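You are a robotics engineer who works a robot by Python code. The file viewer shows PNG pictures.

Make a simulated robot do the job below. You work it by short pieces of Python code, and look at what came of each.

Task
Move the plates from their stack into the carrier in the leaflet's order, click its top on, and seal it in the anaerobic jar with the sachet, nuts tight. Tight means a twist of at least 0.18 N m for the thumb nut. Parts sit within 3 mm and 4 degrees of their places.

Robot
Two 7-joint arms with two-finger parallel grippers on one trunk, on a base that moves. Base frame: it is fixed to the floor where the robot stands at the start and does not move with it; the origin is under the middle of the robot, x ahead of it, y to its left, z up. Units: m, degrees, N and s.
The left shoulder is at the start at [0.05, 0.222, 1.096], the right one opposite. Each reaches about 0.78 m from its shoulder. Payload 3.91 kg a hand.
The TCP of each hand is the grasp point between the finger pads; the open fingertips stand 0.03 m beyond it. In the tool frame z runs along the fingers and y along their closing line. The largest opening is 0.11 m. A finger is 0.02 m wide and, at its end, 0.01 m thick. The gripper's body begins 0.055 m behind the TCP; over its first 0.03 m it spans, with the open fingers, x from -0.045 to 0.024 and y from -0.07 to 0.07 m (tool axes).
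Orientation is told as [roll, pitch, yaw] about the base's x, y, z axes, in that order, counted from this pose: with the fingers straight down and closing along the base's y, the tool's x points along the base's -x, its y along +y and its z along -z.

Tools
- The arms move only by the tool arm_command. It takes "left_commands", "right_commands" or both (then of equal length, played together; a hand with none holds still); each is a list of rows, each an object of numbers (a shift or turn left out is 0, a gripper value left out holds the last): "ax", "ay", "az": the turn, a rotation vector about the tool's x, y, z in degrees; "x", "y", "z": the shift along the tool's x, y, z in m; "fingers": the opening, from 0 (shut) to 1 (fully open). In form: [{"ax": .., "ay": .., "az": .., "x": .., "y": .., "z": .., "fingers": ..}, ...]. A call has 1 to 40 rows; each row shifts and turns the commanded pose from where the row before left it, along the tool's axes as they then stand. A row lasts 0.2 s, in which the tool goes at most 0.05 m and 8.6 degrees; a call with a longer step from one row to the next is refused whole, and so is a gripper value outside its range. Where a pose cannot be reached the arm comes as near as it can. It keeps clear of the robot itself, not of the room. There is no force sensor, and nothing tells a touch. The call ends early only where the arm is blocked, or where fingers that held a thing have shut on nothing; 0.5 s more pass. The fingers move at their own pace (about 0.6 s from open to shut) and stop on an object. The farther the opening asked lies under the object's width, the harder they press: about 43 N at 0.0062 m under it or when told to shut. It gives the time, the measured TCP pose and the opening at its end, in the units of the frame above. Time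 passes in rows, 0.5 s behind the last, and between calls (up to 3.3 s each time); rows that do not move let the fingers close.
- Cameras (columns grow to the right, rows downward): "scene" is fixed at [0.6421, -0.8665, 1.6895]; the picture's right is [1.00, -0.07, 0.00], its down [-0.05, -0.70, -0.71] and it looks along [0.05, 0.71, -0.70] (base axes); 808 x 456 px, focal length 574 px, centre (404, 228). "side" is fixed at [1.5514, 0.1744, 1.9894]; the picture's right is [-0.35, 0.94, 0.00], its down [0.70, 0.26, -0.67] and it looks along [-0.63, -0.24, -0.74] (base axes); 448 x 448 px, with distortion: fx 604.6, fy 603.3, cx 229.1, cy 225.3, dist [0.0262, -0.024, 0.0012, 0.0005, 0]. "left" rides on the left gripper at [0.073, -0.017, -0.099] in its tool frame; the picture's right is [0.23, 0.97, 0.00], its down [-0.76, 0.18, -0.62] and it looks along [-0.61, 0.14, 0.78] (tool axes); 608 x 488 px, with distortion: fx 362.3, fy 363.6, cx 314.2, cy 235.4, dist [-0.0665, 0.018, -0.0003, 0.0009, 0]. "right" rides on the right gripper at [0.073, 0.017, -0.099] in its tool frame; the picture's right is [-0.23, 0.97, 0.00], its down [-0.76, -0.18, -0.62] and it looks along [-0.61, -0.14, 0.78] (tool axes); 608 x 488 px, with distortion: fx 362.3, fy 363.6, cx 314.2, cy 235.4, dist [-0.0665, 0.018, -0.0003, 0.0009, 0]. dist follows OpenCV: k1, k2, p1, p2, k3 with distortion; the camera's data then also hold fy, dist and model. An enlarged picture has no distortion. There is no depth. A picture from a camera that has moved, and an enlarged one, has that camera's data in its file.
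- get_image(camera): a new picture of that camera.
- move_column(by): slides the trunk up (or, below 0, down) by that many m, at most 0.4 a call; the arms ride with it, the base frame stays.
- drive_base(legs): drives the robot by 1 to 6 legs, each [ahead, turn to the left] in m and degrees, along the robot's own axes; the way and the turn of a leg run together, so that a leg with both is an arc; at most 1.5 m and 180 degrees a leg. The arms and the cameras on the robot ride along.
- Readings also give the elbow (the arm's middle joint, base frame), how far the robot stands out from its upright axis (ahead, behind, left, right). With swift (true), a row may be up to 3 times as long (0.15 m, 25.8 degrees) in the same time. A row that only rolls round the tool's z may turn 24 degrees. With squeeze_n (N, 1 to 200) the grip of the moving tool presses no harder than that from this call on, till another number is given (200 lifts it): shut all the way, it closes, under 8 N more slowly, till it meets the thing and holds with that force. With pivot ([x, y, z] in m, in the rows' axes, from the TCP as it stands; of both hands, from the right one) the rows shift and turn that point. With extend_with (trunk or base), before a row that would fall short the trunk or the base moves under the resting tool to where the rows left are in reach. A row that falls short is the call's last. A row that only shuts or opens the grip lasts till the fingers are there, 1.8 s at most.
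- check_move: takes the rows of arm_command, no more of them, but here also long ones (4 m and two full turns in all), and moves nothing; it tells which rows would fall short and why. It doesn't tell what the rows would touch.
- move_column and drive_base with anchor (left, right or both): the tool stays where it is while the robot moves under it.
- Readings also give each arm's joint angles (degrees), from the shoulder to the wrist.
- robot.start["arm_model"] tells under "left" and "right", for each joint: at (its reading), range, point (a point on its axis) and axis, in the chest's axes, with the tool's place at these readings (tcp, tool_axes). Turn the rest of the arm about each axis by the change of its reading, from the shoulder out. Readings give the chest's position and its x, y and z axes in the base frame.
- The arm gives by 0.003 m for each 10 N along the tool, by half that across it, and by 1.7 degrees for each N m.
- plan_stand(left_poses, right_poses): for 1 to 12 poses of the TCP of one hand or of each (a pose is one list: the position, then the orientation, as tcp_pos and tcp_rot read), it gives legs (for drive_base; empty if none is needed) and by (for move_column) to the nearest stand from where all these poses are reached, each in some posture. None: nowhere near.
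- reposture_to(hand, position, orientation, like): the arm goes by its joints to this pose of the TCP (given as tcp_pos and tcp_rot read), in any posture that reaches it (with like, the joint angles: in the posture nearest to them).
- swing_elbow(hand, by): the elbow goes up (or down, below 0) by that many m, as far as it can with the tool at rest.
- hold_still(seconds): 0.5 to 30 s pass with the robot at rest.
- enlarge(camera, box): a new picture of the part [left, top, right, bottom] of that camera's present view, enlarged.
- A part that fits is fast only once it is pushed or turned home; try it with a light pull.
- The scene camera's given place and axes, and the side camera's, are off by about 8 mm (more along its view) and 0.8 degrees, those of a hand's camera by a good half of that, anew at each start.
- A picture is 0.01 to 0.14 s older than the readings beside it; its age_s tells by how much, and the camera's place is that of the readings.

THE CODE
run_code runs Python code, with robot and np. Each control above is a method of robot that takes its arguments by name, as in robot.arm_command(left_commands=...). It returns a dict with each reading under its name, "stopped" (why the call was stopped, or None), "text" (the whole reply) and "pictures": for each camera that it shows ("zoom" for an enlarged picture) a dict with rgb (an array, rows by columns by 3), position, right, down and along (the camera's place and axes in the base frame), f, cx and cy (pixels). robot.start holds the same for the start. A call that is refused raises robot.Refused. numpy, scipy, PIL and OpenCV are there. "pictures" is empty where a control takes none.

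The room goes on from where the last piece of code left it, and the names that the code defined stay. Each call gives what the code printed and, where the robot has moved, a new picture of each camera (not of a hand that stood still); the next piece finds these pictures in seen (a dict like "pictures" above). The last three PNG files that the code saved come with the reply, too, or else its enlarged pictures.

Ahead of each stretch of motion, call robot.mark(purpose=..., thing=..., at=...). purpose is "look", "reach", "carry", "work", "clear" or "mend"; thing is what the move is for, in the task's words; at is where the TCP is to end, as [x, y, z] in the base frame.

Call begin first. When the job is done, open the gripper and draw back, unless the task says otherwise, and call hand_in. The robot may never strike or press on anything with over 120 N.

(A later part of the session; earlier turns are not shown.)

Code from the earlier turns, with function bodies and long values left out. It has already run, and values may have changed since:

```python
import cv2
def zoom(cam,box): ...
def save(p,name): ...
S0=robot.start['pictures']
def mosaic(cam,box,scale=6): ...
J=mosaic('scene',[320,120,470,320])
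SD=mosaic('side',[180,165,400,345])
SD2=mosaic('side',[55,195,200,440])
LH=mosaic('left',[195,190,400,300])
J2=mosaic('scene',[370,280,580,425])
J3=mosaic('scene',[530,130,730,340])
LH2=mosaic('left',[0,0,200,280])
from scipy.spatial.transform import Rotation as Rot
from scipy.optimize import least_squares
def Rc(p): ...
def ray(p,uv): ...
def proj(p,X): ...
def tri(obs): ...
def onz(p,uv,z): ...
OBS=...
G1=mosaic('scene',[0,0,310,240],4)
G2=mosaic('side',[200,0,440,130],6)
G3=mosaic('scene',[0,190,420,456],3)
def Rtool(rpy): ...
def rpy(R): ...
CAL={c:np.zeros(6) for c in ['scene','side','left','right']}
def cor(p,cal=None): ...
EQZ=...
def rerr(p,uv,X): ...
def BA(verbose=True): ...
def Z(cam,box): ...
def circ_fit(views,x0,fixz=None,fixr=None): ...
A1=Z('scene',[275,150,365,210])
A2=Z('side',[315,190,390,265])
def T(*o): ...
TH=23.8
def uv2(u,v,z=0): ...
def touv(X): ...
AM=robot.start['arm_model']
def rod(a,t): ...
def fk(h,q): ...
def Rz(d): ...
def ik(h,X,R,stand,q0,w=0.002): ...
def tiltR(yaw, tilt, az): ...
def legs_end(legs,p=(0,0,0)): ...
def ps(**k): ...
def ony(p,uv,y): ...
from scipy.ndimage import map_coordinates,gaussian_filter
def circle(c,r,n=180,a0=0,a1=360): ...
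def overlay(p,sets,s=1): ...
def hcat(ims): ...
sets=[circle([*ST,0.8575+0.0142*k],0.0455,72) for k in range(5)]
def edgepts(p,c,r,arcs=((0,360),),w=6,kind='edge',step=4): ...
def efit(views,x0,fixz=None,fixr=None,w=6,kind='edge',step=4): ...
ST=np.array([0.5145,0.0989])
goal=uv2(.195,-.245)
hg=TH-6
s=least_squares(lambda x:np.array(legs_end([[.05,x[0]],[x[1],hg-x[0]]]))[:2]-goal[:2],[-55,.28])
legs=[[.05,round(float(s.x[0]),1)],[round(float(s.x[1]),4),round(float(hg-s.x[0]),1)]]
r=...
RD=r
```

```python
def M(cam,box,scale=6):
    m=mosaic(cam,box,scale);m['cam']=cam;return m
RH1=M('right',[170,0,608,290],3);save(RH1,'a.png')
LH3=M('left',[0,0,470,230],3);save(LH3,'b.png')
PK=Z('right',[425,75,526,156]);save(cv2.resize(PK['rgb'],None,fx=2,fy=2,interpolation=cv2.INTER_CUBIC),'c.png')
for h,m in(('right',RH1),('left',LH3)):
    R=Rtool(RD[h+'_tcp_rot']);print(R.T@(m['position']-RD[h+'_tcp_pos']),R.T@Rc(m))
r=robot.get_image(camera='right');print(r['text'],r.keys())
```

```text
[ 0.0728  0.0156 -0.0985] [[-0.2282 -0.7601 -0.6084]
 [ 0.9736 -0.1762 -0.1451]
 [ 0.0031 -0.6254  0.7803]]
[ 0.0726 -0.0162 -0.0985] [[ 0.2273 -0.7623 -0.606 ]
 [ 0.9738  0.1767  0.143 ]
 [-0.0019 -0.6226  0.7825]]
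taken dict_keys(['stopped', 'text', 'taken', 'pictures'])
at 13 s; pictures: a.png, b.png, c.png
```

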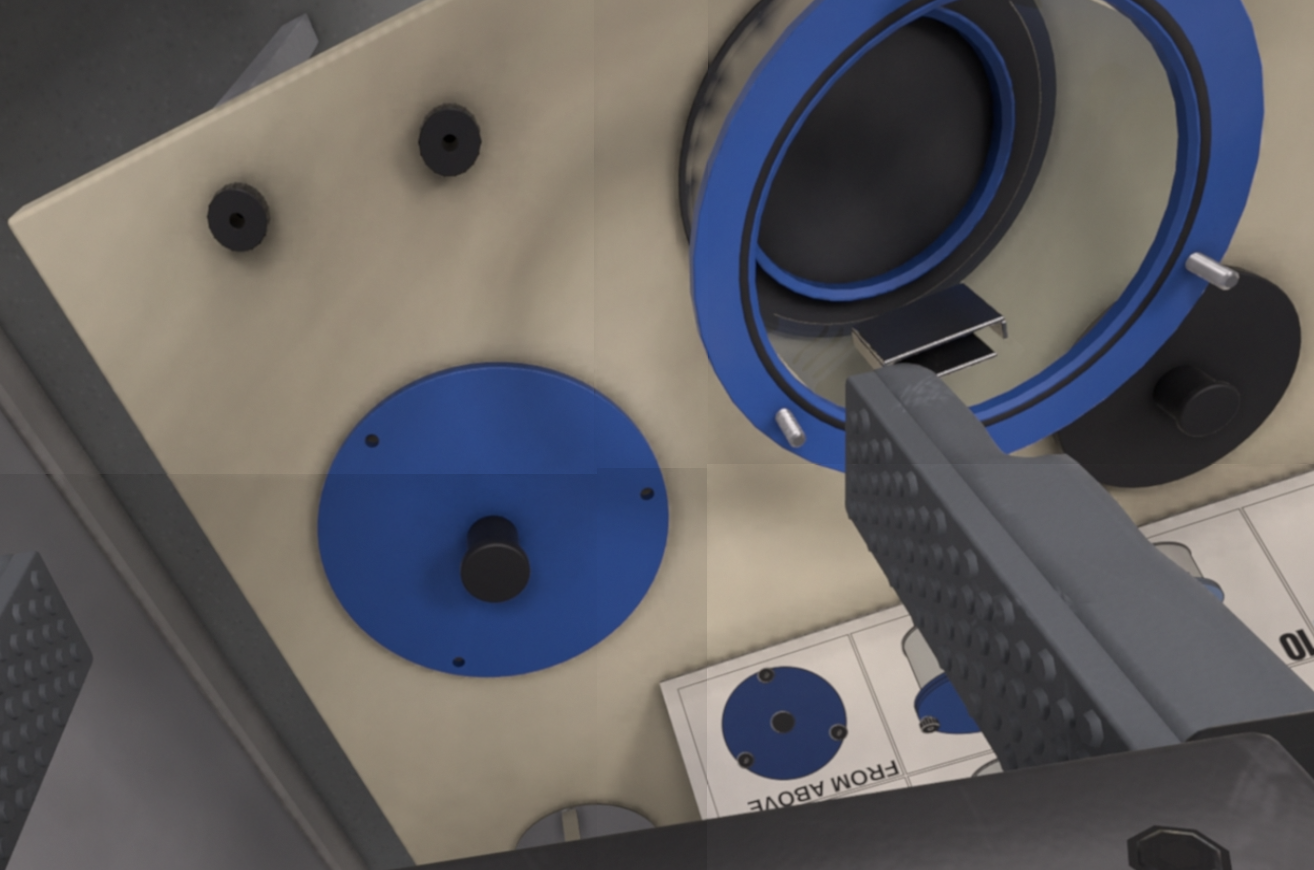

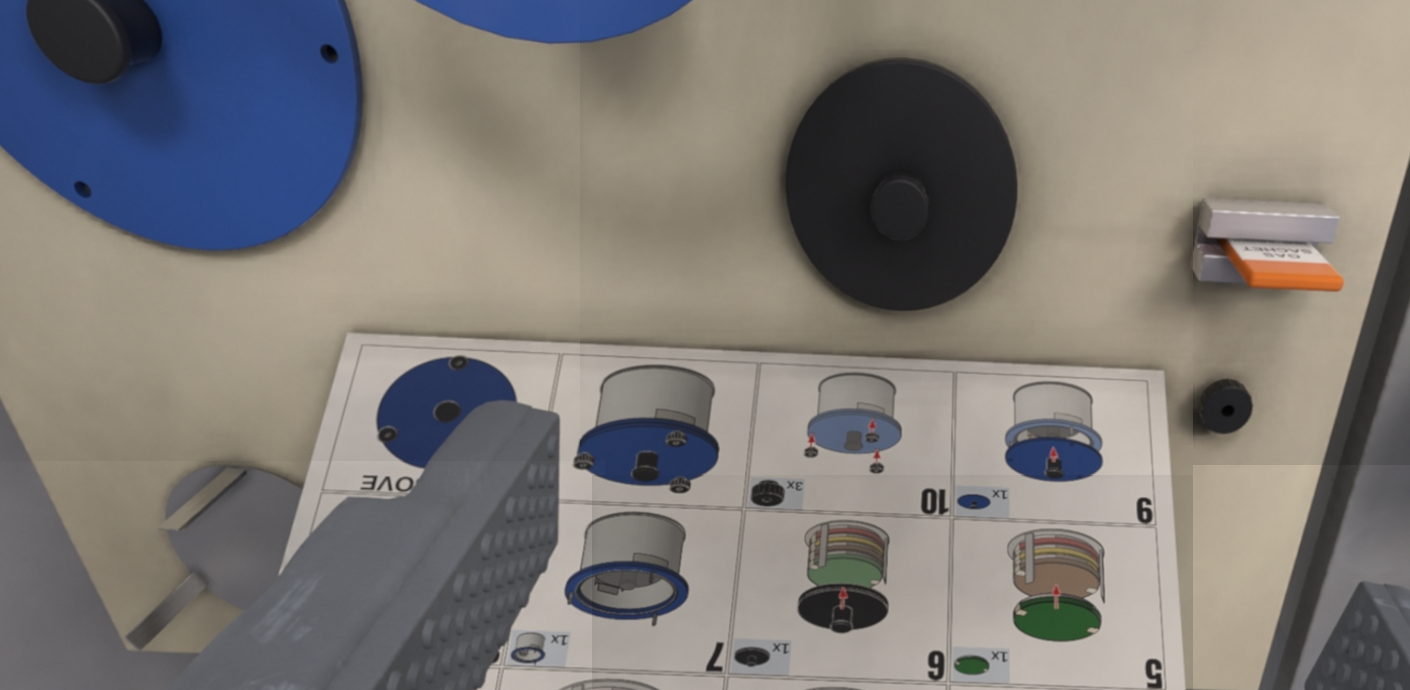

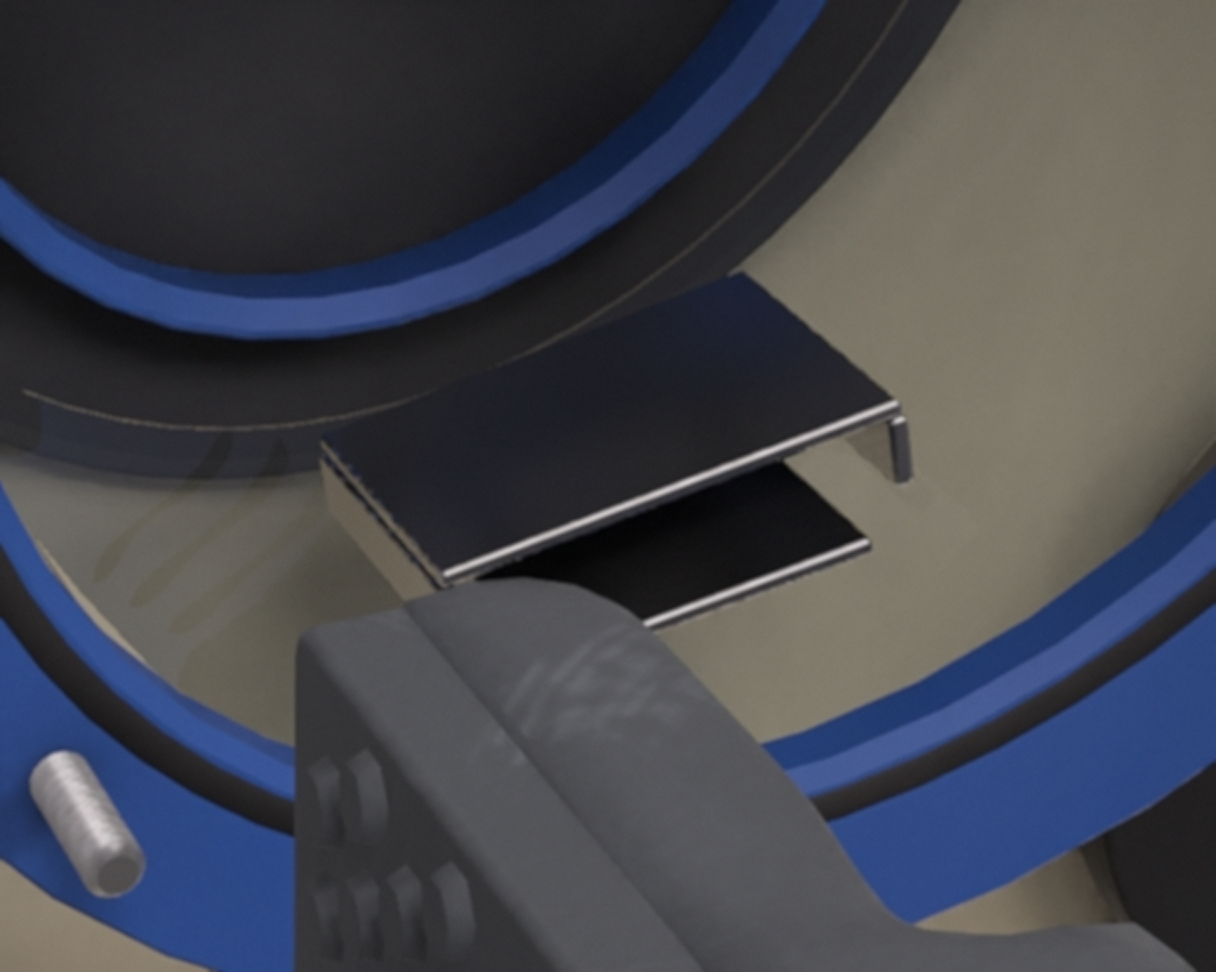

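```python
FRa=Z('right',[130,170,231,251]);FRb=Z('right',[420,105,521,186]);FLa=Z('left',[125,120,226,201]);FLb=Z('left',[405,180,506,261])
save(np.vstack([hcat([FRa['rgb'],FRb['rgb']]),hcat([FLa['rgb'],FLb['rgb']])]),'a.png')
G5=M('side',[105,20,370,150],6);save(G5,'b.png')
G6=M('scene',[340,130,420,230],6);G7=M('scene',[390,0,450,60],6);save(hcat([G6['rgb'],G7['rgb']]),'c.png')
print(FRa['rgb'].shape)
```

```text
(486, 608, 3)
at 13 s; pictures: a.png, b.png, c.png
```

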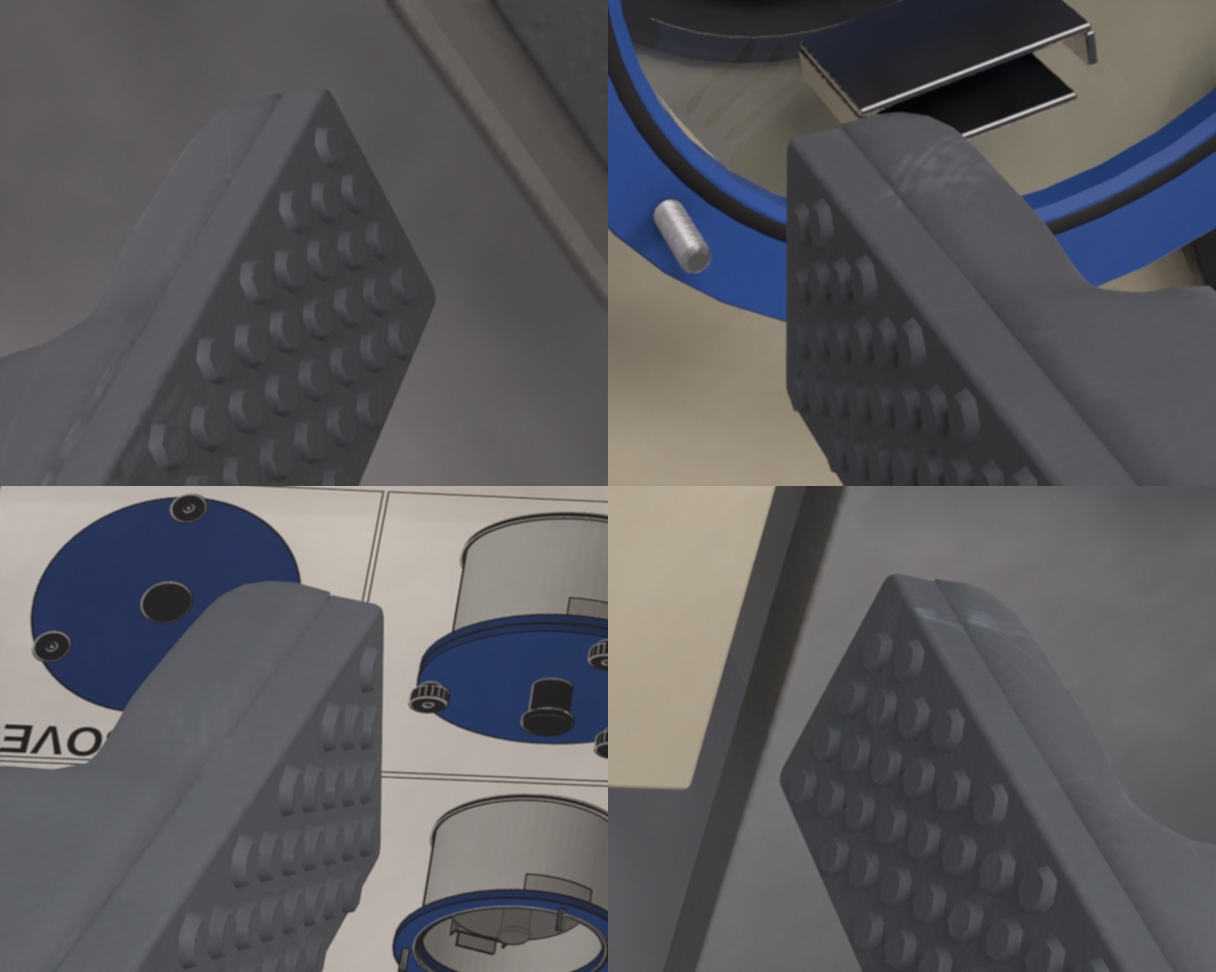

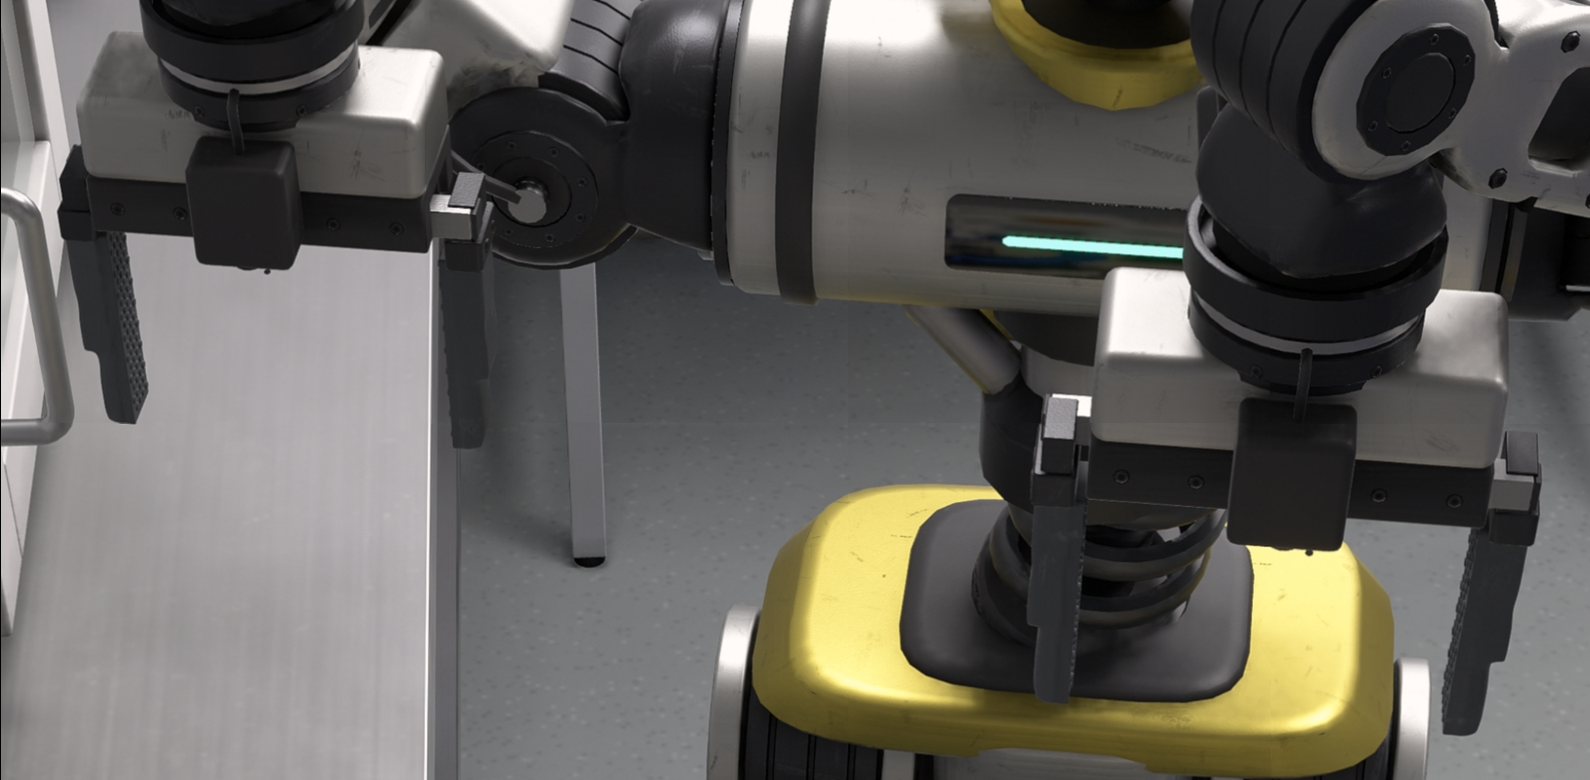

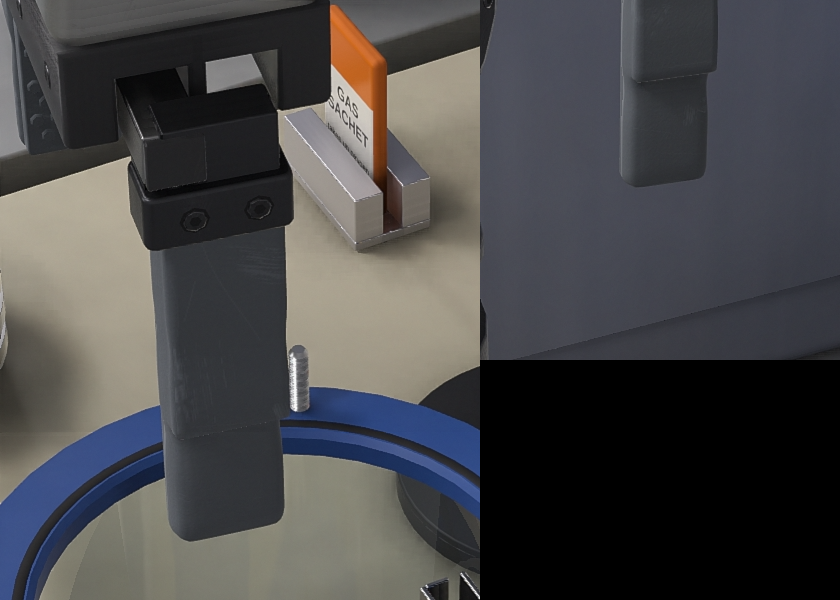

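```python
def nomcam(h):
    s=1 if h=='right' else -1
    return np.array([0.0725,0.0168*s,-0.099]),Rc(dict(right=[-.2275*s,.9738,0],down=[-.7617,-.178*s,-.623],along=[-.6066,-.1417*s,.7823]))
POSE={};DP={}
def addpose(name,h,rd):
    POSE[name]=(h,np.array(rd[h+'_tcp_pos'],float),Rtool(rd[h+'_tcp_rot']));DP[name]=np.zeros(6);return name
addpose('L0','left',robot.start);addpose('R0','right',robot.start);addpose('L1','left',RD);addpose('R1','right',RD)
for m in (LH,LH2,S0['left']): m['pose']='L0'
S0['right']['pose']='R0'
for m in (LH3,FLa,FLb): m['pose']='L1'
for m in (RH1,PK,FRa,FRb): m['pose']='R1'
def tpose(n,dp=None):
    h,X,R=POSE[n];e=(dp or DP)[n];return X+e[:3],Rot.from_rotvec(e[3:]).as_matrix()@R
NOM={h:nomcam(h) for h in('left','right')}
def cor(p,cal=None,dp=None):
    e=(cal or CAL)[p['cam']];q=dict(p)
    if p['cam'] in NOM:
        X,Rt=tpose(p['pose'],dp);t,r=NOM[p['cam']];pos=X+Rt@t;R=Rt@r
    else: pos=np.array(p['position']);R=Rc(p)
    q['position']=pos+R@e[:3]
    q['right'],q['down'],q['along']=(R@Rot.from_rotvec(e[3:]).as_matrix()).T
    return q
fo=.0645;fm=.0596;fi=.0556
KN=[(G1,(583.5,792.5),'R0',[0,fi,.03]),(G3,(367.5,208),'R0',[0,-fo,.0295]),(G1,(1094.5,225.5),'L0',[0,fi,.03]),(G1,(1065,365.5),'L0',[0,-fo,.0295]),
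 (G2,(101,372),'R0',[-.01,-fm,.03]),(G2,(374,430),'R0',[-.01,fm,.03]),(G2,(783,685),'L0',[-.01,-fm,.03]),(G2,(1114,757),'L0',[-.01,fm,.03]),
 (G5,(122,422),'R1',[-.01,-fm,.03]),(G5,(466,448),'R1',[-.01,fm,.03]),(G5,(1052,702),'L1',[-.01,-fm,.03]),(G5,(1460,735),'L1',[-.01,fm,.03]),
 (G6,(232,533),'R1',[0,-fo,.0295]),(G7,(187,184),'L1',[0,-fo,.0295]),
 (FRa,(328,87),'R1',[.01,-fi,.03]),(FRa,(438,298),'R1',[-.01,-fi,.03]),(FRb,(180,137),'R1',[.01,fi,.03]),(FRb,(178,394),'R1',[-.01,fi,.03]),
 (FLa,(384,119),'L1',[.01,-fi,.03]),(FLa,(381,373),'L1',[-.01,-fi,.03]),(FLb,(282,85),'L1',[.01,fi,.03]),(FLb,(170,294),'L1',[-.01,fi,.03])]
for n,o in dict(nut1=(RH1,(237,220)),nut2=(RH1,(450,142)),holeA=(RH1,(372,440)),holeB=(RH1,(647,493)),holeC=(RH1,(458.5,662)),studR_top=(PK,(59,436.5)),studL_top=(RH1,(1231,281)),topknob=(RH1,(1206,408))).items(): OBS[n].append(o)
for n,o in dict(holeB=(LH3,(329,53)),holeC=(LH3,(82,189)),nut3=(LH3,(1228,410.5)),topknob=(LH3,(899,210)),postN_b=(LH3,(161,527)),postN_a=(LH3,(180,530))).items(): OBS[n].append(o)
OBS['pk_frontL']=[(J,(541,648)),(PK,(449,201))]
OBS['pk_frontR']=[(J,(618,745)),(PK,(221,288))]
OBS['pk_backL']=[(J,(582,633)),(PK,(435,271))]
OBS['pk_botL']=[(J,(540,746)),(PK,(371,136))]
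def BA(verbose=True):
    names=list(OBS);cams=list(CAL);used={p['pose'] for n in names for p,_ in OBS[n] if 'pose' in p}|{k[2] for k in KN};ps=[n for n in POSE if n in used]
    x0=np.concatenate([CAL[c] for c in cams]+[DP[n] for n in ps]+[tri([(cor(p),uv) for p,uv in OBS[n]])[0] for n in names]);o=24+6*len(ps)
    def un(x): return {c:x[6*i:6*i+6] for i,c in enumerate(cams)},{n:x[24+6*i:30+6*i] for i,n in enumerate(ps)},{n:x[o+3*i:o+3+3*i] for i,n in enumerate(names)}
    def f(x):
        cal,dp,P=un(x);r=[];cache={}
        def E(p,uv,X):
            if id(p) not in cache:
                q=cor(p,cal,dp);cache[id(p)]=(q['position'],np.array([q['right'],q['down'],q['along']]))
            t,R=cache[id(p)];c=R@(X-t)
            return np.array([c[0]-(uv[0]-p['cx'])/p['f']*c[2],c[1]-(uv[1]-p['cy'])/p['f']*c[2]])
        for c in cams:
            s=1 if c in('scene','side') else .55
            r+=list(cal[c][:3]/(np.array([.006,.006,.01])*s))+list(cal[c][3:]/(0.01*s))
        for n in ps: r+=list(dp[n][:3]/.0008)+list(dp[n][3:]/.0015)
        for n in names:
            for p,uv in OBS[n]: r+=list(E(p,uv,P[n])/(0.001 if n.startswith('sach') else 0.0003))
        for p,uv,n,X in KN:
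            t,R=tpose(n,dp);r+=list(E(p,uv,t+R@X)/(0.0002 if 'pose' in p else 0.0005))
        for g in EQZ:
            z=np.array([P[n][2] for n in g]);r+=list((z-z.mean())/0.0002)
        return np.array(r)
    s=least_squares(f,x0,loss='soft_l1',x_scale=0.001,max_nfev=25)
    cal,dp,P=un(s.x);CAL.update(cal);DP.update(dp)
    if verbose:
        for c in cams: print(c,cal[c][:3]*1000,np.degrees(cal[c][3:]))
        for c in ps: print(c,dp[c][:3]*1000,np.degrees(dp[c][3:]))
        for n in names: print(n,P[n],[round(float(np.linalg.norm(rerr(cor(p),uv,P[n])))*1000,1) for p,uv in OBS[n]])
        print([np.round(rerr(cor(p),uv,tpose(n)[0]+tpose(n)[1]@X)*1000,1).tolist() for p,uv,n,X in KN])
    return P
PT=BA()
```

```text
scene [-9.0451  1.4224 14.2691] [-0.2647 -0.1367  0.0551]
side [ 2.2604 -3.8827  6.0984] [ 0.036  -0.1983 -0.004 ]
left [-3.0826 -0.7137 -5.1791] [ 0.4881 -0.0792  0.1861]
right [-0.3837  2.1036 -4.6521] [-0.1082  0.0098 -0.0747]
L0 [ 0.3176 -0.7823  0.2545] [-0.0692  0.0567 -0.0013]
R0 [0.4799 0.5455 0.5503] [-0.0063 -0.0042  0.0031]
L1 [-0.2684  0.4306 -1.3146] [ 0.0748 -0.0119  0.0009]
R1 [-0.3118 -0.3351  0.0278] [-0.0325 -0.0012  0.0091]
studL_top [ 0.6599 -0.0738  1.0048] [0.1, 0.2, 0.1]
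studL_b [ 0.6599 -0.074   0.9822] [0.3, 0.2]
studN_top [ 0.574  -0.1908  1.0045] [0.1, 0.1, 0.4]
studN_b [ 0.5741 -0.1908  0.9823] [0.0, 0.3, 0.3]
studR_top [ 0.7182 -0.2067  1.0047] [0.1, 0.1, 0.2]
studR_b [ 0.7183 -0.2068  0.9822] [0.1, 0.1]
nut3 [0.7677 0.2143 0.8784] [0.3, 0.2, 0.3, 0.1]
topknob [0.7501 0.018  0.8998] [0.1, 0.4, 0.2, 1.3, 0.4]
sach_a [0.6843 0.1998 0.9359] [0.9, 0.1, 0.5]
sach_b [0.7003 0.1639 0.9359] [0.8, 0.4, 0.3]
nut1 [ 0.6752 -0.427   0.8784] [0.0, 0.1, 0.1]
nut2 [ 0.6439 -0.3351  0.8784] [0.0, 0.2, 0.1]
holeA [ 0.7818 -0.3719  0.8684] [0.0, 0.2, 0.2]
holeB [ 0.8103 -0.2298  0.8685] [0.2, 0.2, 0.1, 0.1]
holeC [ 0.9193 -0.3255  0.8686] [0.2, 0.2, 0.2, 0.4]
lidknob [ 0.8369 -0.3088  0.9044] [0.1, 0.1]
postN_a [ 1.0418 -0.2457  0.9311] [0.2, 0.3, 0.1]
postN_b [ 1.0449 -0.2546  0.931 ] [0.4, 0.2, 0.5]
postL_a [ 1.0931 -0.1826  0.9311] [0.3, 0.3]
postL_b [ 1.1035 -0.1836  0.931 ] [0.5, 0.3]
standcorner [ 1.1114 -0.1289  0.8622] [0.1, 0.1]
leafTR [ 1.0735 -0.1452  1.1245] [0.0, 0.0]
holder_a [0.6664 0.2028 0.8838] [0.2, 0.1, 0.1]
holder_b [0.69   0.1491 0.8838] [0.1, 0.0, 0.2]
holder_c [0.7187 0.1609 0.8837] [0.2, 1.1, 0.3]
pk_frontL [ 0.6944 -0.1119  0.9397] [0.1, 0.1]
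pk_frontR [ 0.7136 -0.1552  0.9402] [0.3, 0.3]
pk_backL [ 0.7066 -0.1139  0.9471] [0.1, 0.1]
pk_botL [ 0.6943 -0.112   0.8965] [0.2, 0.2]
[[-0.2, -0.0], [-0.2, -0.0], [-1.0, 0.2], [0.3, -0.0], [0.4, 0.5], [-1.7, 0.0], [0.7, -0.0], [-1.0, 0.3], [0.2, 0.0], [-0.9, -0.2], [1.3, 0.1], [-0.5, -0.3], [0.1, 0.3], [0.0, -0.1], [-0.1, -0.2], [0.2, 0.1], [-0.0, -0.1], [0.0, 0.3], [0.0, -0.2], [-0.0, 0.1], [0.1, -0.1], [-0.2, 0.2]]
at 13 s; pictures: none, as the robot has not moved
```

```python
KN=[(p,uv,n,[X[0],np.sign(X[1])*{fi:.056,fm:.0605,fo:.065}[abs(X[1])],X[2]]) for p,uv,n,X in KN];fi,fm,fo=.056,.0605,.065
PT=BA(False)
from scipy.spatial.transform import Slerp
from scipy.ndimage import gaussian_filter1d
CMD={h:[np.array(RD[h+'_tcp_pos'],float),Rtool(RD[h+'_tcp_rot']),1.0] for h in('left','right')}
HIST={h:[] for h in CMD}
def path(h,wps,v=0.04,w=8.0,rnd=0.02,acc=2.5,start=None):
    """wps: (pos,R,opening m or None[,speed]); rounded polyline -> list of poses, one a row"""
    X0,R0_,g0=start or CMD[h]
    P=[np.array(X0)];Q=[R0_];G=[g0];Vs=[]
    for wp in wps:
        P.append(np.array(wp[0],float));Q.append(Q[-1] if wp[1] is None else wp[1]);G.append(G[-1] if len(wp)<3 or wp[2] is None else wp[2]/.11);Vs.append(wp[3] if len(wp)>3 else v)
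    T=[0]
    for i in range(len(wps)):
        T.append(T[-1]+max(np.linalg.norm(P[i+1]-P[i])/Vs[i],np.degrees(Rot.from_matrix(Q[i].T@Q[i+1]).magnitude())/w,1e-3))
    n=int(np.ceil(T[-1]+acc));T=np.array(T)*(n-acc)/T[-1]
    sl=Slerp(T,Rot.from_matrix(np.array(Q)));P=np.array(P);out=[]
    for k in range(1,n+1):
        ts=np.clip(np.linspace(k-acc,k,21),0,T[-1])
        X=np.array([np.interp(ts,T,P[:,j]).mean() for j in range(3)])
        out.append((X,sl(ts).mean().as_matrix(),float(np.interp(ts,T,G).mean())))
    return out
def rows(h,poses):
    X,R,g=CMD[h];out=[]
    for X2,R2,g2 in poses:
        d=R.T@(X2-X);a=np.degrees(Rot.from_matrix(R.T@R2).as_rotvec())
        out.append(dict(x=float(d[0]),y=float(d[1]),z=float(d[2]),ax=float(a[0]),ay=float(a[1]),az=float(a[2]),fingers=float(np.clip(g2,0,1))));X,R=X2,R2
    return out
def pack(left,right):
    d={h:list(p) for h,p in(('left',left),('right',right)) if p};n=max(len(p) for p in d.values())
    for h in d: d[h]+=[d[h][-1]]*(n-len(d[h]))
    return d
def check(left=None,right=None):
    d=pack(left,right);r=robot.check_move(**{h+'_commands':rows(h,p) for h,p in d.items()});print(len(list(d.values())[0]),'rows;',r['text']);return r
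NP=[1]
def go(left=None,right=None,**k):
    global RD
    d=pack(left,right);r=robot.arm_command(**{h+'_commands':rows(h,p) for h,p in d.items()},**k);RD=r;NP[0]+=1
    for h in('left','right'): addpose(h[0].upper()+str(NP[0]),h,r)
    for h,p in d.items():
        X=np.array(r[h+'_tcp_pos']);R=Rtool(r[h+'_tcp_rot']);CMD[h]=list(p[-1])
        e=X-CMD[h][0];a=np.degrees(Rot.from_matrix(R@CMD[h][1].T).as_rotvec())
        print(h,'t',r['t'],X,r[h+'_tcp_rot'],'err',np.round(e*1000,1),np.round(a,2),'open',r[h+'_opening'],'q',r[h+'_joint angles'],'elbow uv',touv(r[h+'_elbow']))
        HIST[h].append((CMD[h][0],e,a))
        if r['stopped']: CMD[h]=[X,R,p[-1][2]];HIST[h]=[]
    extra=[l for l in r['text'].split('\n') if not l.startswith(('t:','left_','right_','trunk','robot x','stands','chest'))]
    if extra or r['stopped']: print('NOTE',r['stopped'],extra)
    return not r['stopped']
def Z(cam,box):
    z=zoom(cam,box);z['cam']=cam
    if cam in NOM: z['pose']=cam[0].upper()+str(NP[0])
    return z
def M(cam,box,scale=6):
    m=mosaic(cam,box,scale);m['cam']=cam
    if cam in NOM: m['pose']=cam[0].upper()+str(NP[0])
    return m
def AT(cam,X,w=100,h=None,scale=6):
    p=dict(S0[cam]);h=h or w
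    if cam in NOM: p['pose']=cam[0].upper()+str(NP[0])
    c=proj(cor(p),X)[0];H,W=p['rgb'].shape[:2]
    x=int(np.clip(c[0]-w/2,0,W-w));y=int(np.clip(c[1]-h/2,0,H-h))
    return M(cam,[x,y,x+w,y+h],scale)
CAR=efit([(J3,[(-20,70),(90,190)]),(SD2,[(0,360)])],[1.090,-.2325,.8625,.052],w=8);print(CAR)
pn=(PT['postN_a']+PT['postN_b'])/2;d=CAR[0][:2]-pn[:2];azc=np.degrees(np.arctan2(d[1],d[0]));print(pn,azc)
Rg=tiltR(azc-180,48,azc);gp=np.r_[pn[:2]+.0005*d/np.linalg.norm(d),pn[2]-.019];Xg=gp-Rg[:,2]*.015
pre=Xg-Rg[:,2]*.04
P=path('right',[([.76,-.335,1.16],tiltR(-75,15,azc),.07),(pre-Rg[:,2]*.04,Rg,.04),(pre,Rg,.04)])
r=check(right=P);print(r.keys())
check(right=P+path('right',[(Xg,Rg)],start=P[-1]))
```

```text
(array([ 1.0919, -0.2332,  0.8621,  0.0519]), 0.07, 134)
[ 1.0456 -0.2507  0.9301] 20.73816284221621
26 rows; right hand would fall short: row 23, 24, 25, 26 (row 23: joint 1, 2 at its end (1 is at the shoulder); short by 0.009 m and 2.0 degrees; another posture of the arm reaches the last pose; with extend_with the robot looks for a place from which the rows are in reach)
dict_keys(['stopped', 'text', 'right hand would fall short', 'pictures'])
30 rows; right hand would fall short: row 23, 24, 25, 26, 27, 28, 29, 30 (row 23: joint 1, 2 at its end (1 is at the shoulder); short by 0.009 m and 2.0 degrees; another posture of the arm reaches the last pose; with extend_with the robot looks for a place from which the rows are in reach)
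at 13 s; pictures: scene, side
```

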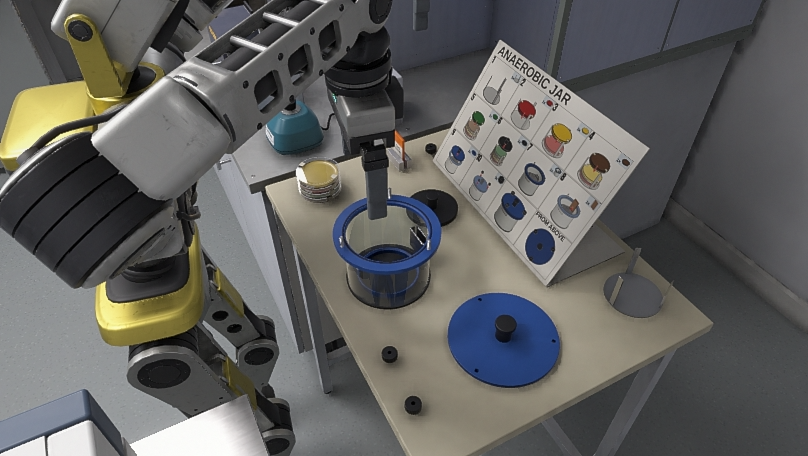

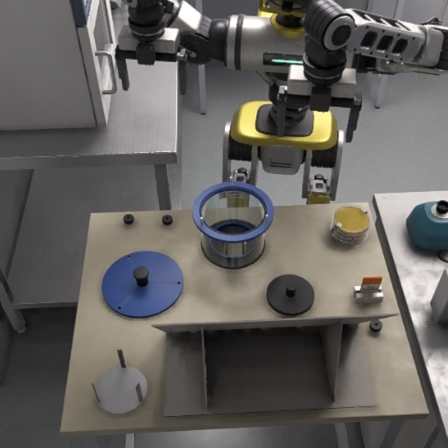

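```python
STAND=[.2648,-.1515,1.216,13.4]
def W(p): return Rz(STAND[3])@p+STAND[:3]
def ikE(h,X,R,q0,ez):
    c=np.array(STAND[:3]);Rb=Rz(STAND[3]);Xl=Rb.T@(X-c);Rl=Rb.T@R
    lo,hi=np.array(AM[h]['range']).T;q0=np.clip(q0,lo+.5,hi-.5)
    def f(q):
        p,r,pts=fk(h,q);return np.r_[(p-Xl)*100,Rot.from_matrix(r@Rl.T).as_rotvec()*20,(pts[3][2]+c[2]-ez)*1]
    s=least_squares(f,q0,bounds=(lo,hi),max_nfev=100);return s.x,np.linalg.norm(s.fun[:6])*10
def jpath(h,q0,q1,n=9):
    for k in np.linspace(0,1,n):
        p,R,pts=fk(h,np.array(q0)*(1-k)+np.array(q1)*k);print(round(k,2),'tcp',touv(W(p)),'dir',np.round(touv(Rz(STAND[3])@R[:,2]),2),'wrist',touv(W(pts[5])),'elbow',touv(W(pts[3])))
q0=RD['right_joint angles']
pre2=Xg-Rg[:,2]*.075+[0,0,.015]
for seed in ([90,20,-90,50,-90,50,0],[90,20,-90,50,90,-50,0],[90,20,90,50,90,50,0]):
    q,e=ikE('right',pre2,Rg,np.array(seed,float),1.24);print(q,e)
q1,e=ikE('right',pre2,Rg,np.array([90,20,-90,50,-90,50,0.]),1.24)
jpath('right',q0,q1)
print(ikE('right',Xg,Rg,q1,1.17))
```

```text
[  98.6074   39.4219 -127.1246   71.6801 -112.8434   20.988    51.3263] 3.7555164794704863e-13
[  98.6079   39.4205 -127.1348   71.6704   67.1845  -20.989  -128.6999] 3.619196526706862e-10
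[ 97.0694 -20.2915 124.0928  71.6902 128.7869  44.7406 -88.1489] 2.0329837643754267e-11
0.0 tcp [ 0.4297 -0.5631  1.2768] dir [-0. -0. -1.] wrist [ 0.4298 -0.563   1.4668] elbow [ 0.176  -0.6919  1.4182]
0.12 tcp [ 0.4587 -0.6546  1.2615] dir [ 0.25  0.13 -0.96] wrist [ 0.4115 -0.6792  1.4439] elbow [ 0.1367 -0.7243  1.3675]
0.25 tcp [ 0.4829 -0.7332  1.2125] dir [ 0.43  0.18 -0.88] wrist [ 0.4013 -0.768   1.3805] elbow [ 0.1228 -0.7491  1.3066]
0.38 tcp [ 0.5176 -0.7763  1.1374] dir [ 0.53  0.2  -0.83] wrist [ 0.4172 -0.8142  1.2942] elbow [ 0.1367 -0.7648  1.247 ]
0.5 tcp [ 0.5679 -0.7767  1.0577] dir [ 0.57  0.2  -0.8 ] wrist [ 0.4602 -0.8143  1.2097] elbow [ 0.1749 -0.7705  1.1998]
0.62 tcp [ 0.6273 -0.7444  0.9943] dir [ 0.58  0.17 -0.8 ] wrist [ 0.5172 -0.7775  1.1456] elbow [ 0.2301 -0.7656  1.1734]
0.75 tcp [ 0.6862 -0.7     0.9585] dir [ 0.6   0.12 -0.79] wrist [ 0.572  -0.7225  1.1087] elbow [ 0.2917 -0.7501  1.1723]
0.88 tcp [ 0.7403 -0.6639  0.9548] dir [ 0.66  0.04 -0.75] wrist [ 0.6155 -0.6713  1.0979] elbow [ 0.3491 -0.7246  1.1959]
1.0 tcp [ 0.7892 -0.6478  0.9864] dir [ 0.74 -0.04 -0.67] wrist [ 0.6481 -0.6403  1.1134] elbow [ 0.3934 -0.6901  1.24  ]
(array([  82.741 ,   23.652 , -122.7245,   38.2177,  -73.2056,   15.5075,   10.3489]), np.float64(1.0133462249322073e-12))
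at 13 s; pictures: none, as the robot has not moved
```

```python
Rg=tiltR(azc-180,30,azc);Xg=gp-Rg[:,2]*.012
def mk(p,t,X): robot.mark(purpose=p,thing=t,at=[round(float(a),4) for a in X])
mk('reach','carrier',Xg)
r=robot.drive_base(legs=[[0,18.0]]);print(r['text']);RD=r
def sync(r,hands=('left','right')):
    global RD,STAND
    RD=r;NP[0]+=1
    for h in('left','right'): addpose(h[0].upper()+str(NP[0]),h,r)
    for h in hands: CMD[h]=[np.array(r[h+'_tcp_pos'],float),Rtool(r[h+'_tcp_rot']),CMD[h][2]];HIST[h]=[]
    a=r['chest axes'][0];STAND=list(r['chest position'])+[np.degrees(np.arctan2(a[1],a[0]))]
sync(r)
pre2=Xg-Rg[:,2]*.07+[0,0,.015]
for ez in (1.24,1.29):
    q1,e=ikE('right',pre2,Rg,np.array([90,20,-90,50,-90,50,0.]),ez);print(q1,e)
    jpath('right',RD['right_joint angles'],q1)
print(ikE('right',Xg,Rg,q1,1.2))
```

```text
t: 15.2
left_tcp_pos: [0.6234, 0.1464, 1.3169]
left_tcp_rot: [0.0, 0.0, 31.9]
left_opening: 0.1101
left_joint angles: [123.0, 11.6, -85.3, 59.3, -66.0, 115.2, -125.3]
left_elbow: [0.3784, 0.227, 1.3803]
right_tcp_pos: [0.6638, -0.2194, 1.2769]
right_tcp_rot: [0.0, 0.0, 31.8]
right_opening: 0.1101
right_joint angles: [-2.7, 130.8, 35.1, 112.5, -40.5, 96.7, -140.1]
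right_elbow: [0.5625, -0.4847, 1.418]
trunk travel left (down, up): [-0.457, 0.025]
robot x, y, heading: [0.2651, -0.1519, 32.1]
stands out: [0.509, 0.293, 0.328, 0.515]
chest position: [0.265, -0.151, 1.2163]
chest axes: [[0.8496, 0.5274, 0.0], [-0.5274, 0.8496, -0.0002], [-0.0001, 0.0002, 1.0]]
[ 102.8918   62.7727 -121.0992   71.9806  -89.8134   45.0946   23.2098] 3.809563967768912e-13
0.0 tcp [ 0.5182 -0.4679  1.277 ] dir [-0.  0. -1.] wrist [ 0.5184 -0.4679  1.467 ] elbow [ 0.3181 -0.6702  1.4184]
0.12 tcp [ 0.5595 -0.5409  1.2722] dir [ 0.15  0.17 -0.97] wrist [ 0.5308 -0.5734  1.4572] elbow [ 0.286  -0.7059  1.3806]
0.25 tcp [ 0.5923 -0.6101  1.2412] dir [ 0.28  0.28 -0.92] wrist [ 0.539  -0.6637  1.4155] elbow [ 0.2709 -0.7324  1.3331]
0.38 tcp [ 0.6239 -0.6578  1.1861] dir [ 0.36  0.34 -0.87] wrist [ 0.5547 -0.7232  1.3505] elbow [ 0.2748 -0.7484  1.2839]
0.5 tcp [ 0.6586 -0.6755  1.119 ] dir [ 0.4   0.37 -0.84] wrist [ 0.5826 -0.7453  1.2785] elbow [ 0.2963 -0.7534  1.2414]
0.62 tcp [ 0.6963 -0.6677  1.0554] dir [ 0.4   0.35 -0.84] wrist [ 0.6195 -0.7344  1.2159] elbow [ 0.3311 -0.7483  1.2126]
0.75 tcp [ 0.7348 -0.6494  1.0079] dir [ 0.4   0.28 -0.87] wrist [ 0.6582 -0.7034  1.1732] elbow [ 0.3726 -0.7348  1.2021]
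0.88 tcp [ 0.7739 -0.6388  0.9855] dir [ 0.43  0.16 -0.89] wrist [ 0.6926 -0.6685  1.1547] elbow [ 0.4134 -0.7151  1.2117]
1.0 tcp [ 0.815  -0.6492  0.9971] dir [ 0.5  -0.03 -0.87] wrist [ 0.7201 -0.6441  1.1617] elbow [ 0.4462 -0.6915  1.24  ]
[ 116.7591   55.8899 -147.       71.9795  -74.4498   35.0407   21.0551] 0.0004603515792146954
0.0 tcp [ 0.5182 -0.4679  1.277 ] dir [-0.  0. -1.] wrist [ 0.5184 -0.4679  1.467 ] elbow [ 0.3181 -0.6702  1.4184]
0.12 tcp [ 0.5585 -0.5422  1.2662] dir [ 0.14  0.22 -0.97] wrist [ 0.5325 -0.5847  1.4496] elbow [ 0.2828 -0.7094  1.3757]
0.25 tcp [ 0.5924 -0.6062  1.2249] dir [ 0.26  0.38 -0.89] wrist [ 0.5426 -0.6787  1.3933] elbow [ 0.269  -0.737   1.3218]
0.38 tcp [ 0.6273 -0.6393  1.1586] dir [ 0.34  0.48 -0.81] wrist [ 0.5633 -0.7298  1.3129] elbow [ 0.2788 -0.7514  1.2682]
0.5 tcp [ 0.6653 -0.6366  1.0844] dir [ 0.36  0.52 -0.78] wrist [ 0.5971 -0.7348  1.232 ] elbow [ 0.309  -0.7525  1.2261]
0.62 tcp [ 0.7025 -0.6119  1.0191] dir [ 0.35  0.5  -0.79] wrist [ 0.6365 -0.7067  1.1699] elbow [ 0.352  -0.7423  1.2043]
0.75 tcp [ 0.7374 -0.5914  0.9746] dir [ 0.34  0.41 -0.85] wrist [ 0.6721 -0.6685  1.1355] elbow [ 0.3978 -0.7235  1.207 ]
0.88 tcp [ 0.7742 -0.6     0.9618] dir [ 0.39  0.23 -0.89] wrist [ 0.7003 -0.6429  1.1314] elbow [ 0.4363 -0.6996  1.2339]
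1.0 tcp [ 0.815  -0.6492  0.9971] dir [ 0.5  -0.03 -0.87] wrist [ 0.7201 -0.6441  1.1617] elbow [ 0.4586 -0.6732  1.2805]
(array([  88.111 ,   51.4356, -119.2036,   52.2585,  -77.8814,   35.8452,   12.5612]), np.float64(1.9361907973121652e-11))
at 15 s; pictures: scene, right, left, side
```

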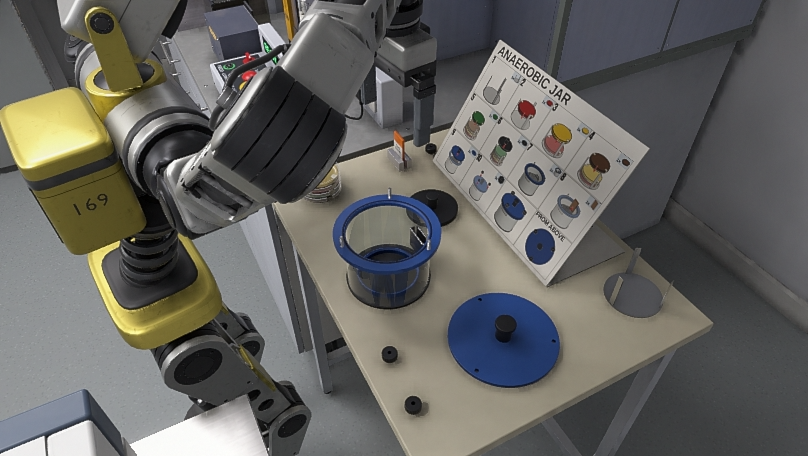

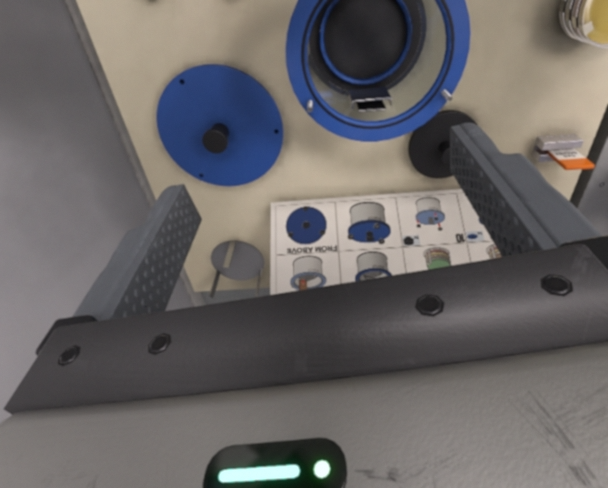

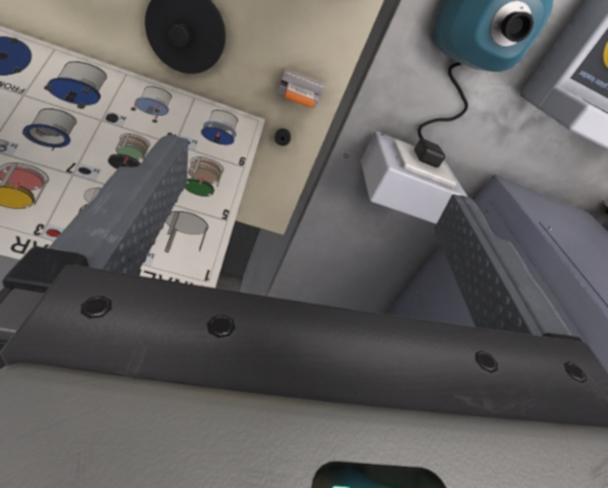

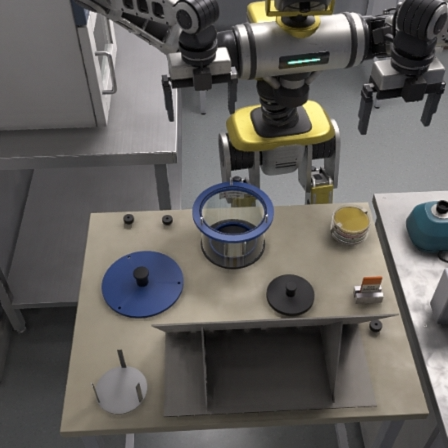

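```python
PK2=M('right',[280,0,480,150],6);save(PK2,'a.png')
LH4=M('left',[130,0,480,230],3);save(LH4,'b.png')
pre2=Xg-Rg[:,2]*.09+uv2(-.02,-.01,.015)
q1,e=ikE('right',pre2,Rg,np.array([90,20,-90,50,-90,50,0.]),1.24);print(q1,e)
jpath('right',RD['right_joint angles'],q1,7)
```

```text
[ 106.4252   70.201  -119.4163   80.7627  -94.7947   49.3449   25.2249] 3.66390644022653e-11
0.0 tcp [ 0.5182 -0.4679  1.277 ] dir [-0.  0. -1.] wrist [ 0.5184 -0.4679  1.467 ] elbow [ 0.3181 -0.6702  1.4184]
0.17 tcp [ 0.565  -0.5643  1.2666] dir [ 0.2   0.17 -0.97] wrist [ 0.5275 -0.5966  1.45  ] elbow [ 0.2754 -0.713   1.3707]
0.33 tcp [ 0.6007 -0.6439  1.2154] dir [ 0.34  0.26 -0.9 ] wrist [ 0.5365 -0.6938  1.3871] elbow [ 0.2624 -0.7414  1.3097]
0.5 tcp [ 0.6406 -0.6792  1.1378] dir [ 0.4   0.3  -0.87] wrist [ 0.5643 -0.7359  1.3024] elbow [ 0.2803 -0.7535  1.2533]
0.67 tcp [ 0.6878 -0.673   1.0637] dir [ 0.42  0.27 -0.87] wrist [ 0.6089 -0.7252  1.2285] elbow [ 0.3214 -0.7504  1.2177]
0.83 tcp [ 0.7369 -0.6545  1.0174] dir [ 0.43  0.17 -0.89] wrist [ 0.6548 -0.6867  1.1857] elbow [ 0.3715 -0.7356  1.2129]
1.0 tcp [ 0.7851 -0.6587  1.0145] dir [ 0.5  -0.03 -0.87] wrist [ 0.6901 -0.6536  1.179 ] elbow [ 0.4143 -0.7135  1.24  ]
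at 15 s; pictures: a.png, b.png
```

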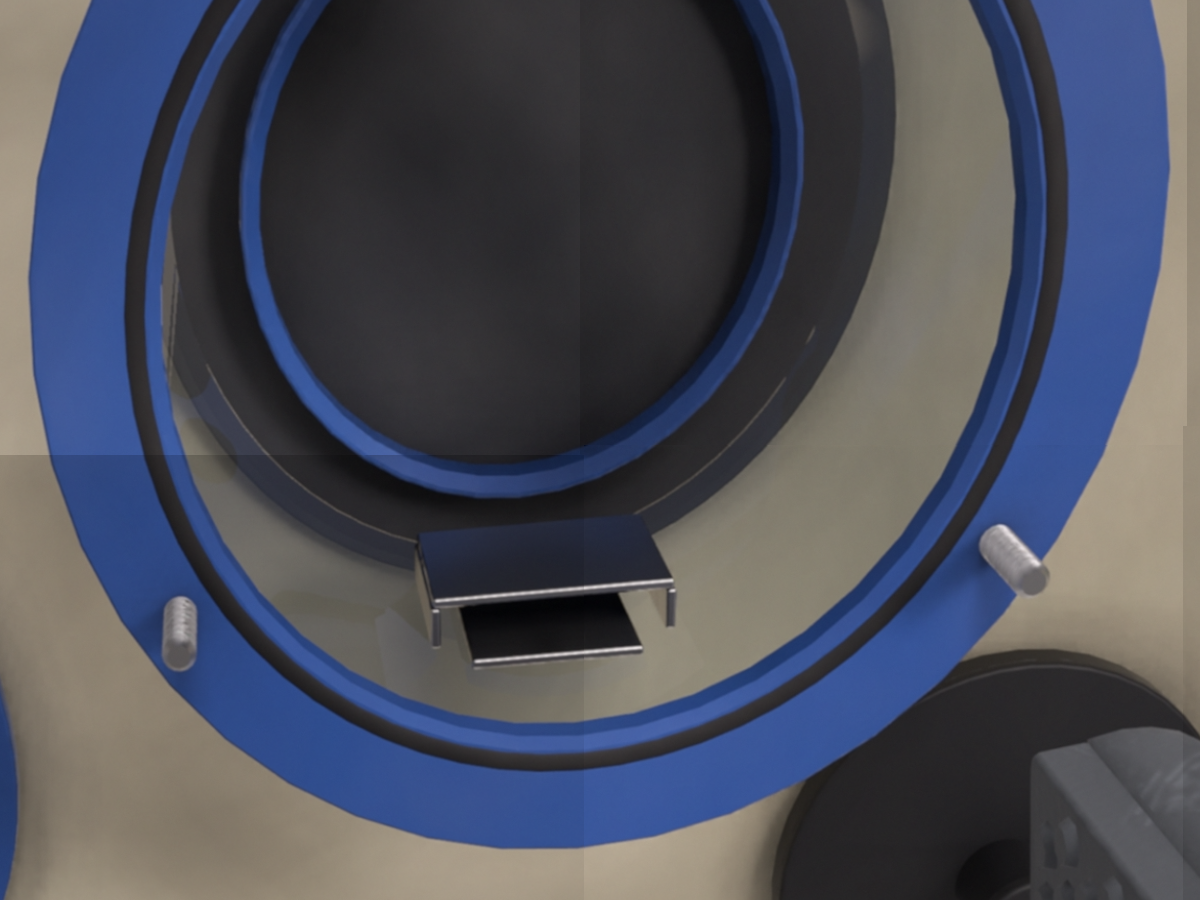

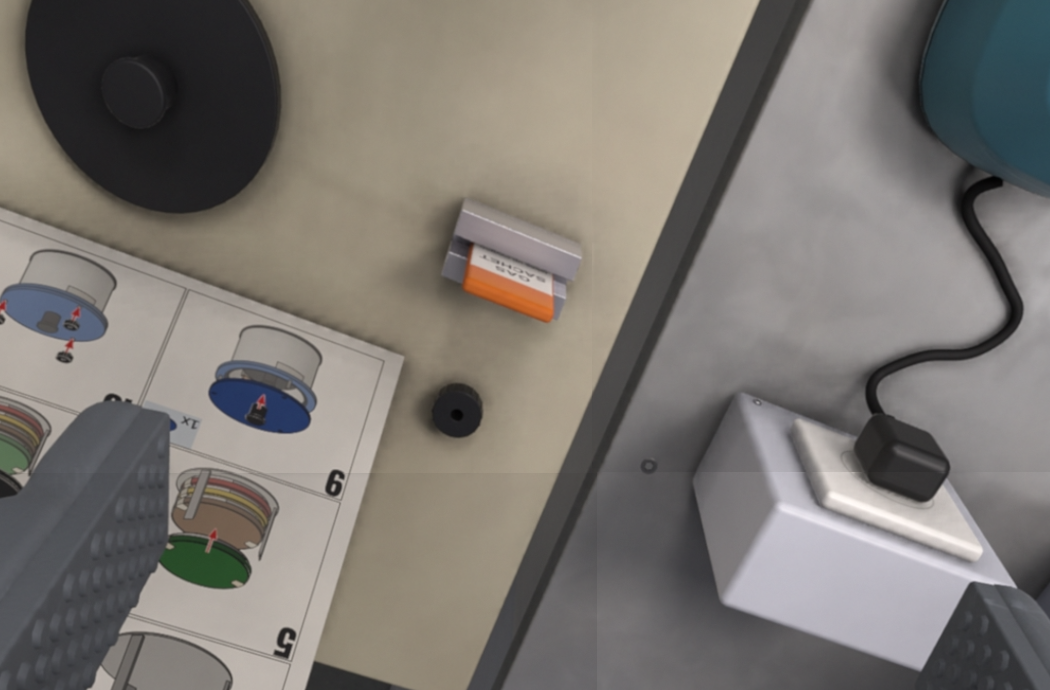

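```python
OBS['studR_top'].append((PK2,(179,655)));OBS['studL_top'].append((PK2,(1033,580)));OBS['pk_frontL'].append((PK2,(673,581)));OBS['pk_frontR'].append((PK2,(435,603)));OBS['pk_backL'].append((PK2,(642,649)));OBS['pk_botL'].append((PK2,(642,515)))
OBS['nut3'].append((LH4,(457,415)));OBS['topknob'].append((LH4,(132,92)))
mk('reach','carrier',Xg)
r=robot.reposture_to(hand='right',position=[float(a) for a in pre2],orientation=[float(a) for a in rpy(Rg)],like=[float(a) for a in q1]);print(r['text'])
sync(r,['right']);print(pre2,rpy(Rg))
```

```text
t: 19.9
left_tcp_pos: [0.6233, 0.1463, 1.3171]
left_tcp_rot: [0.0, 0.0, 31.9]
left_opening: 0.1101
left_joint angles: [123.4, 11.4, -85.7, 58.9, -65.6, 115.1, -125.6]
left_elbow: [0.3777, 0.2271, 1.3778]
right_tcp_pos: [0.984, -0.2857, 1.0145]
right_tcp_rot: [0.0, 29.9, -159.1]
right_opening: 0.1101
right_joint angles: [103.9, 70.8, -115.3, 81.0, -96.0, 51.0, 25.0]
right_elbow: [0.6664, -0.4886, 1.2348]
trunk travel left (down, up): [-0.457, 0.025]
robot x, y, heading: [0.2651, -0.1519, 32.1]
stands out: [0.574, 0.293, 0.327, 0.564]
chest position: [0.2655, -0.1519, 1.2136]
chest axes: [[0.8494, 0.5277, 0.0001], [-0.5277, 0.8494, 0.0], [-0.0001, 0.0, 1.0]]
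[ 0.9841 -0.2858  1.0145] [   0.       30.     -159.2618]
at 20 s; pictures: scene, right, side
```

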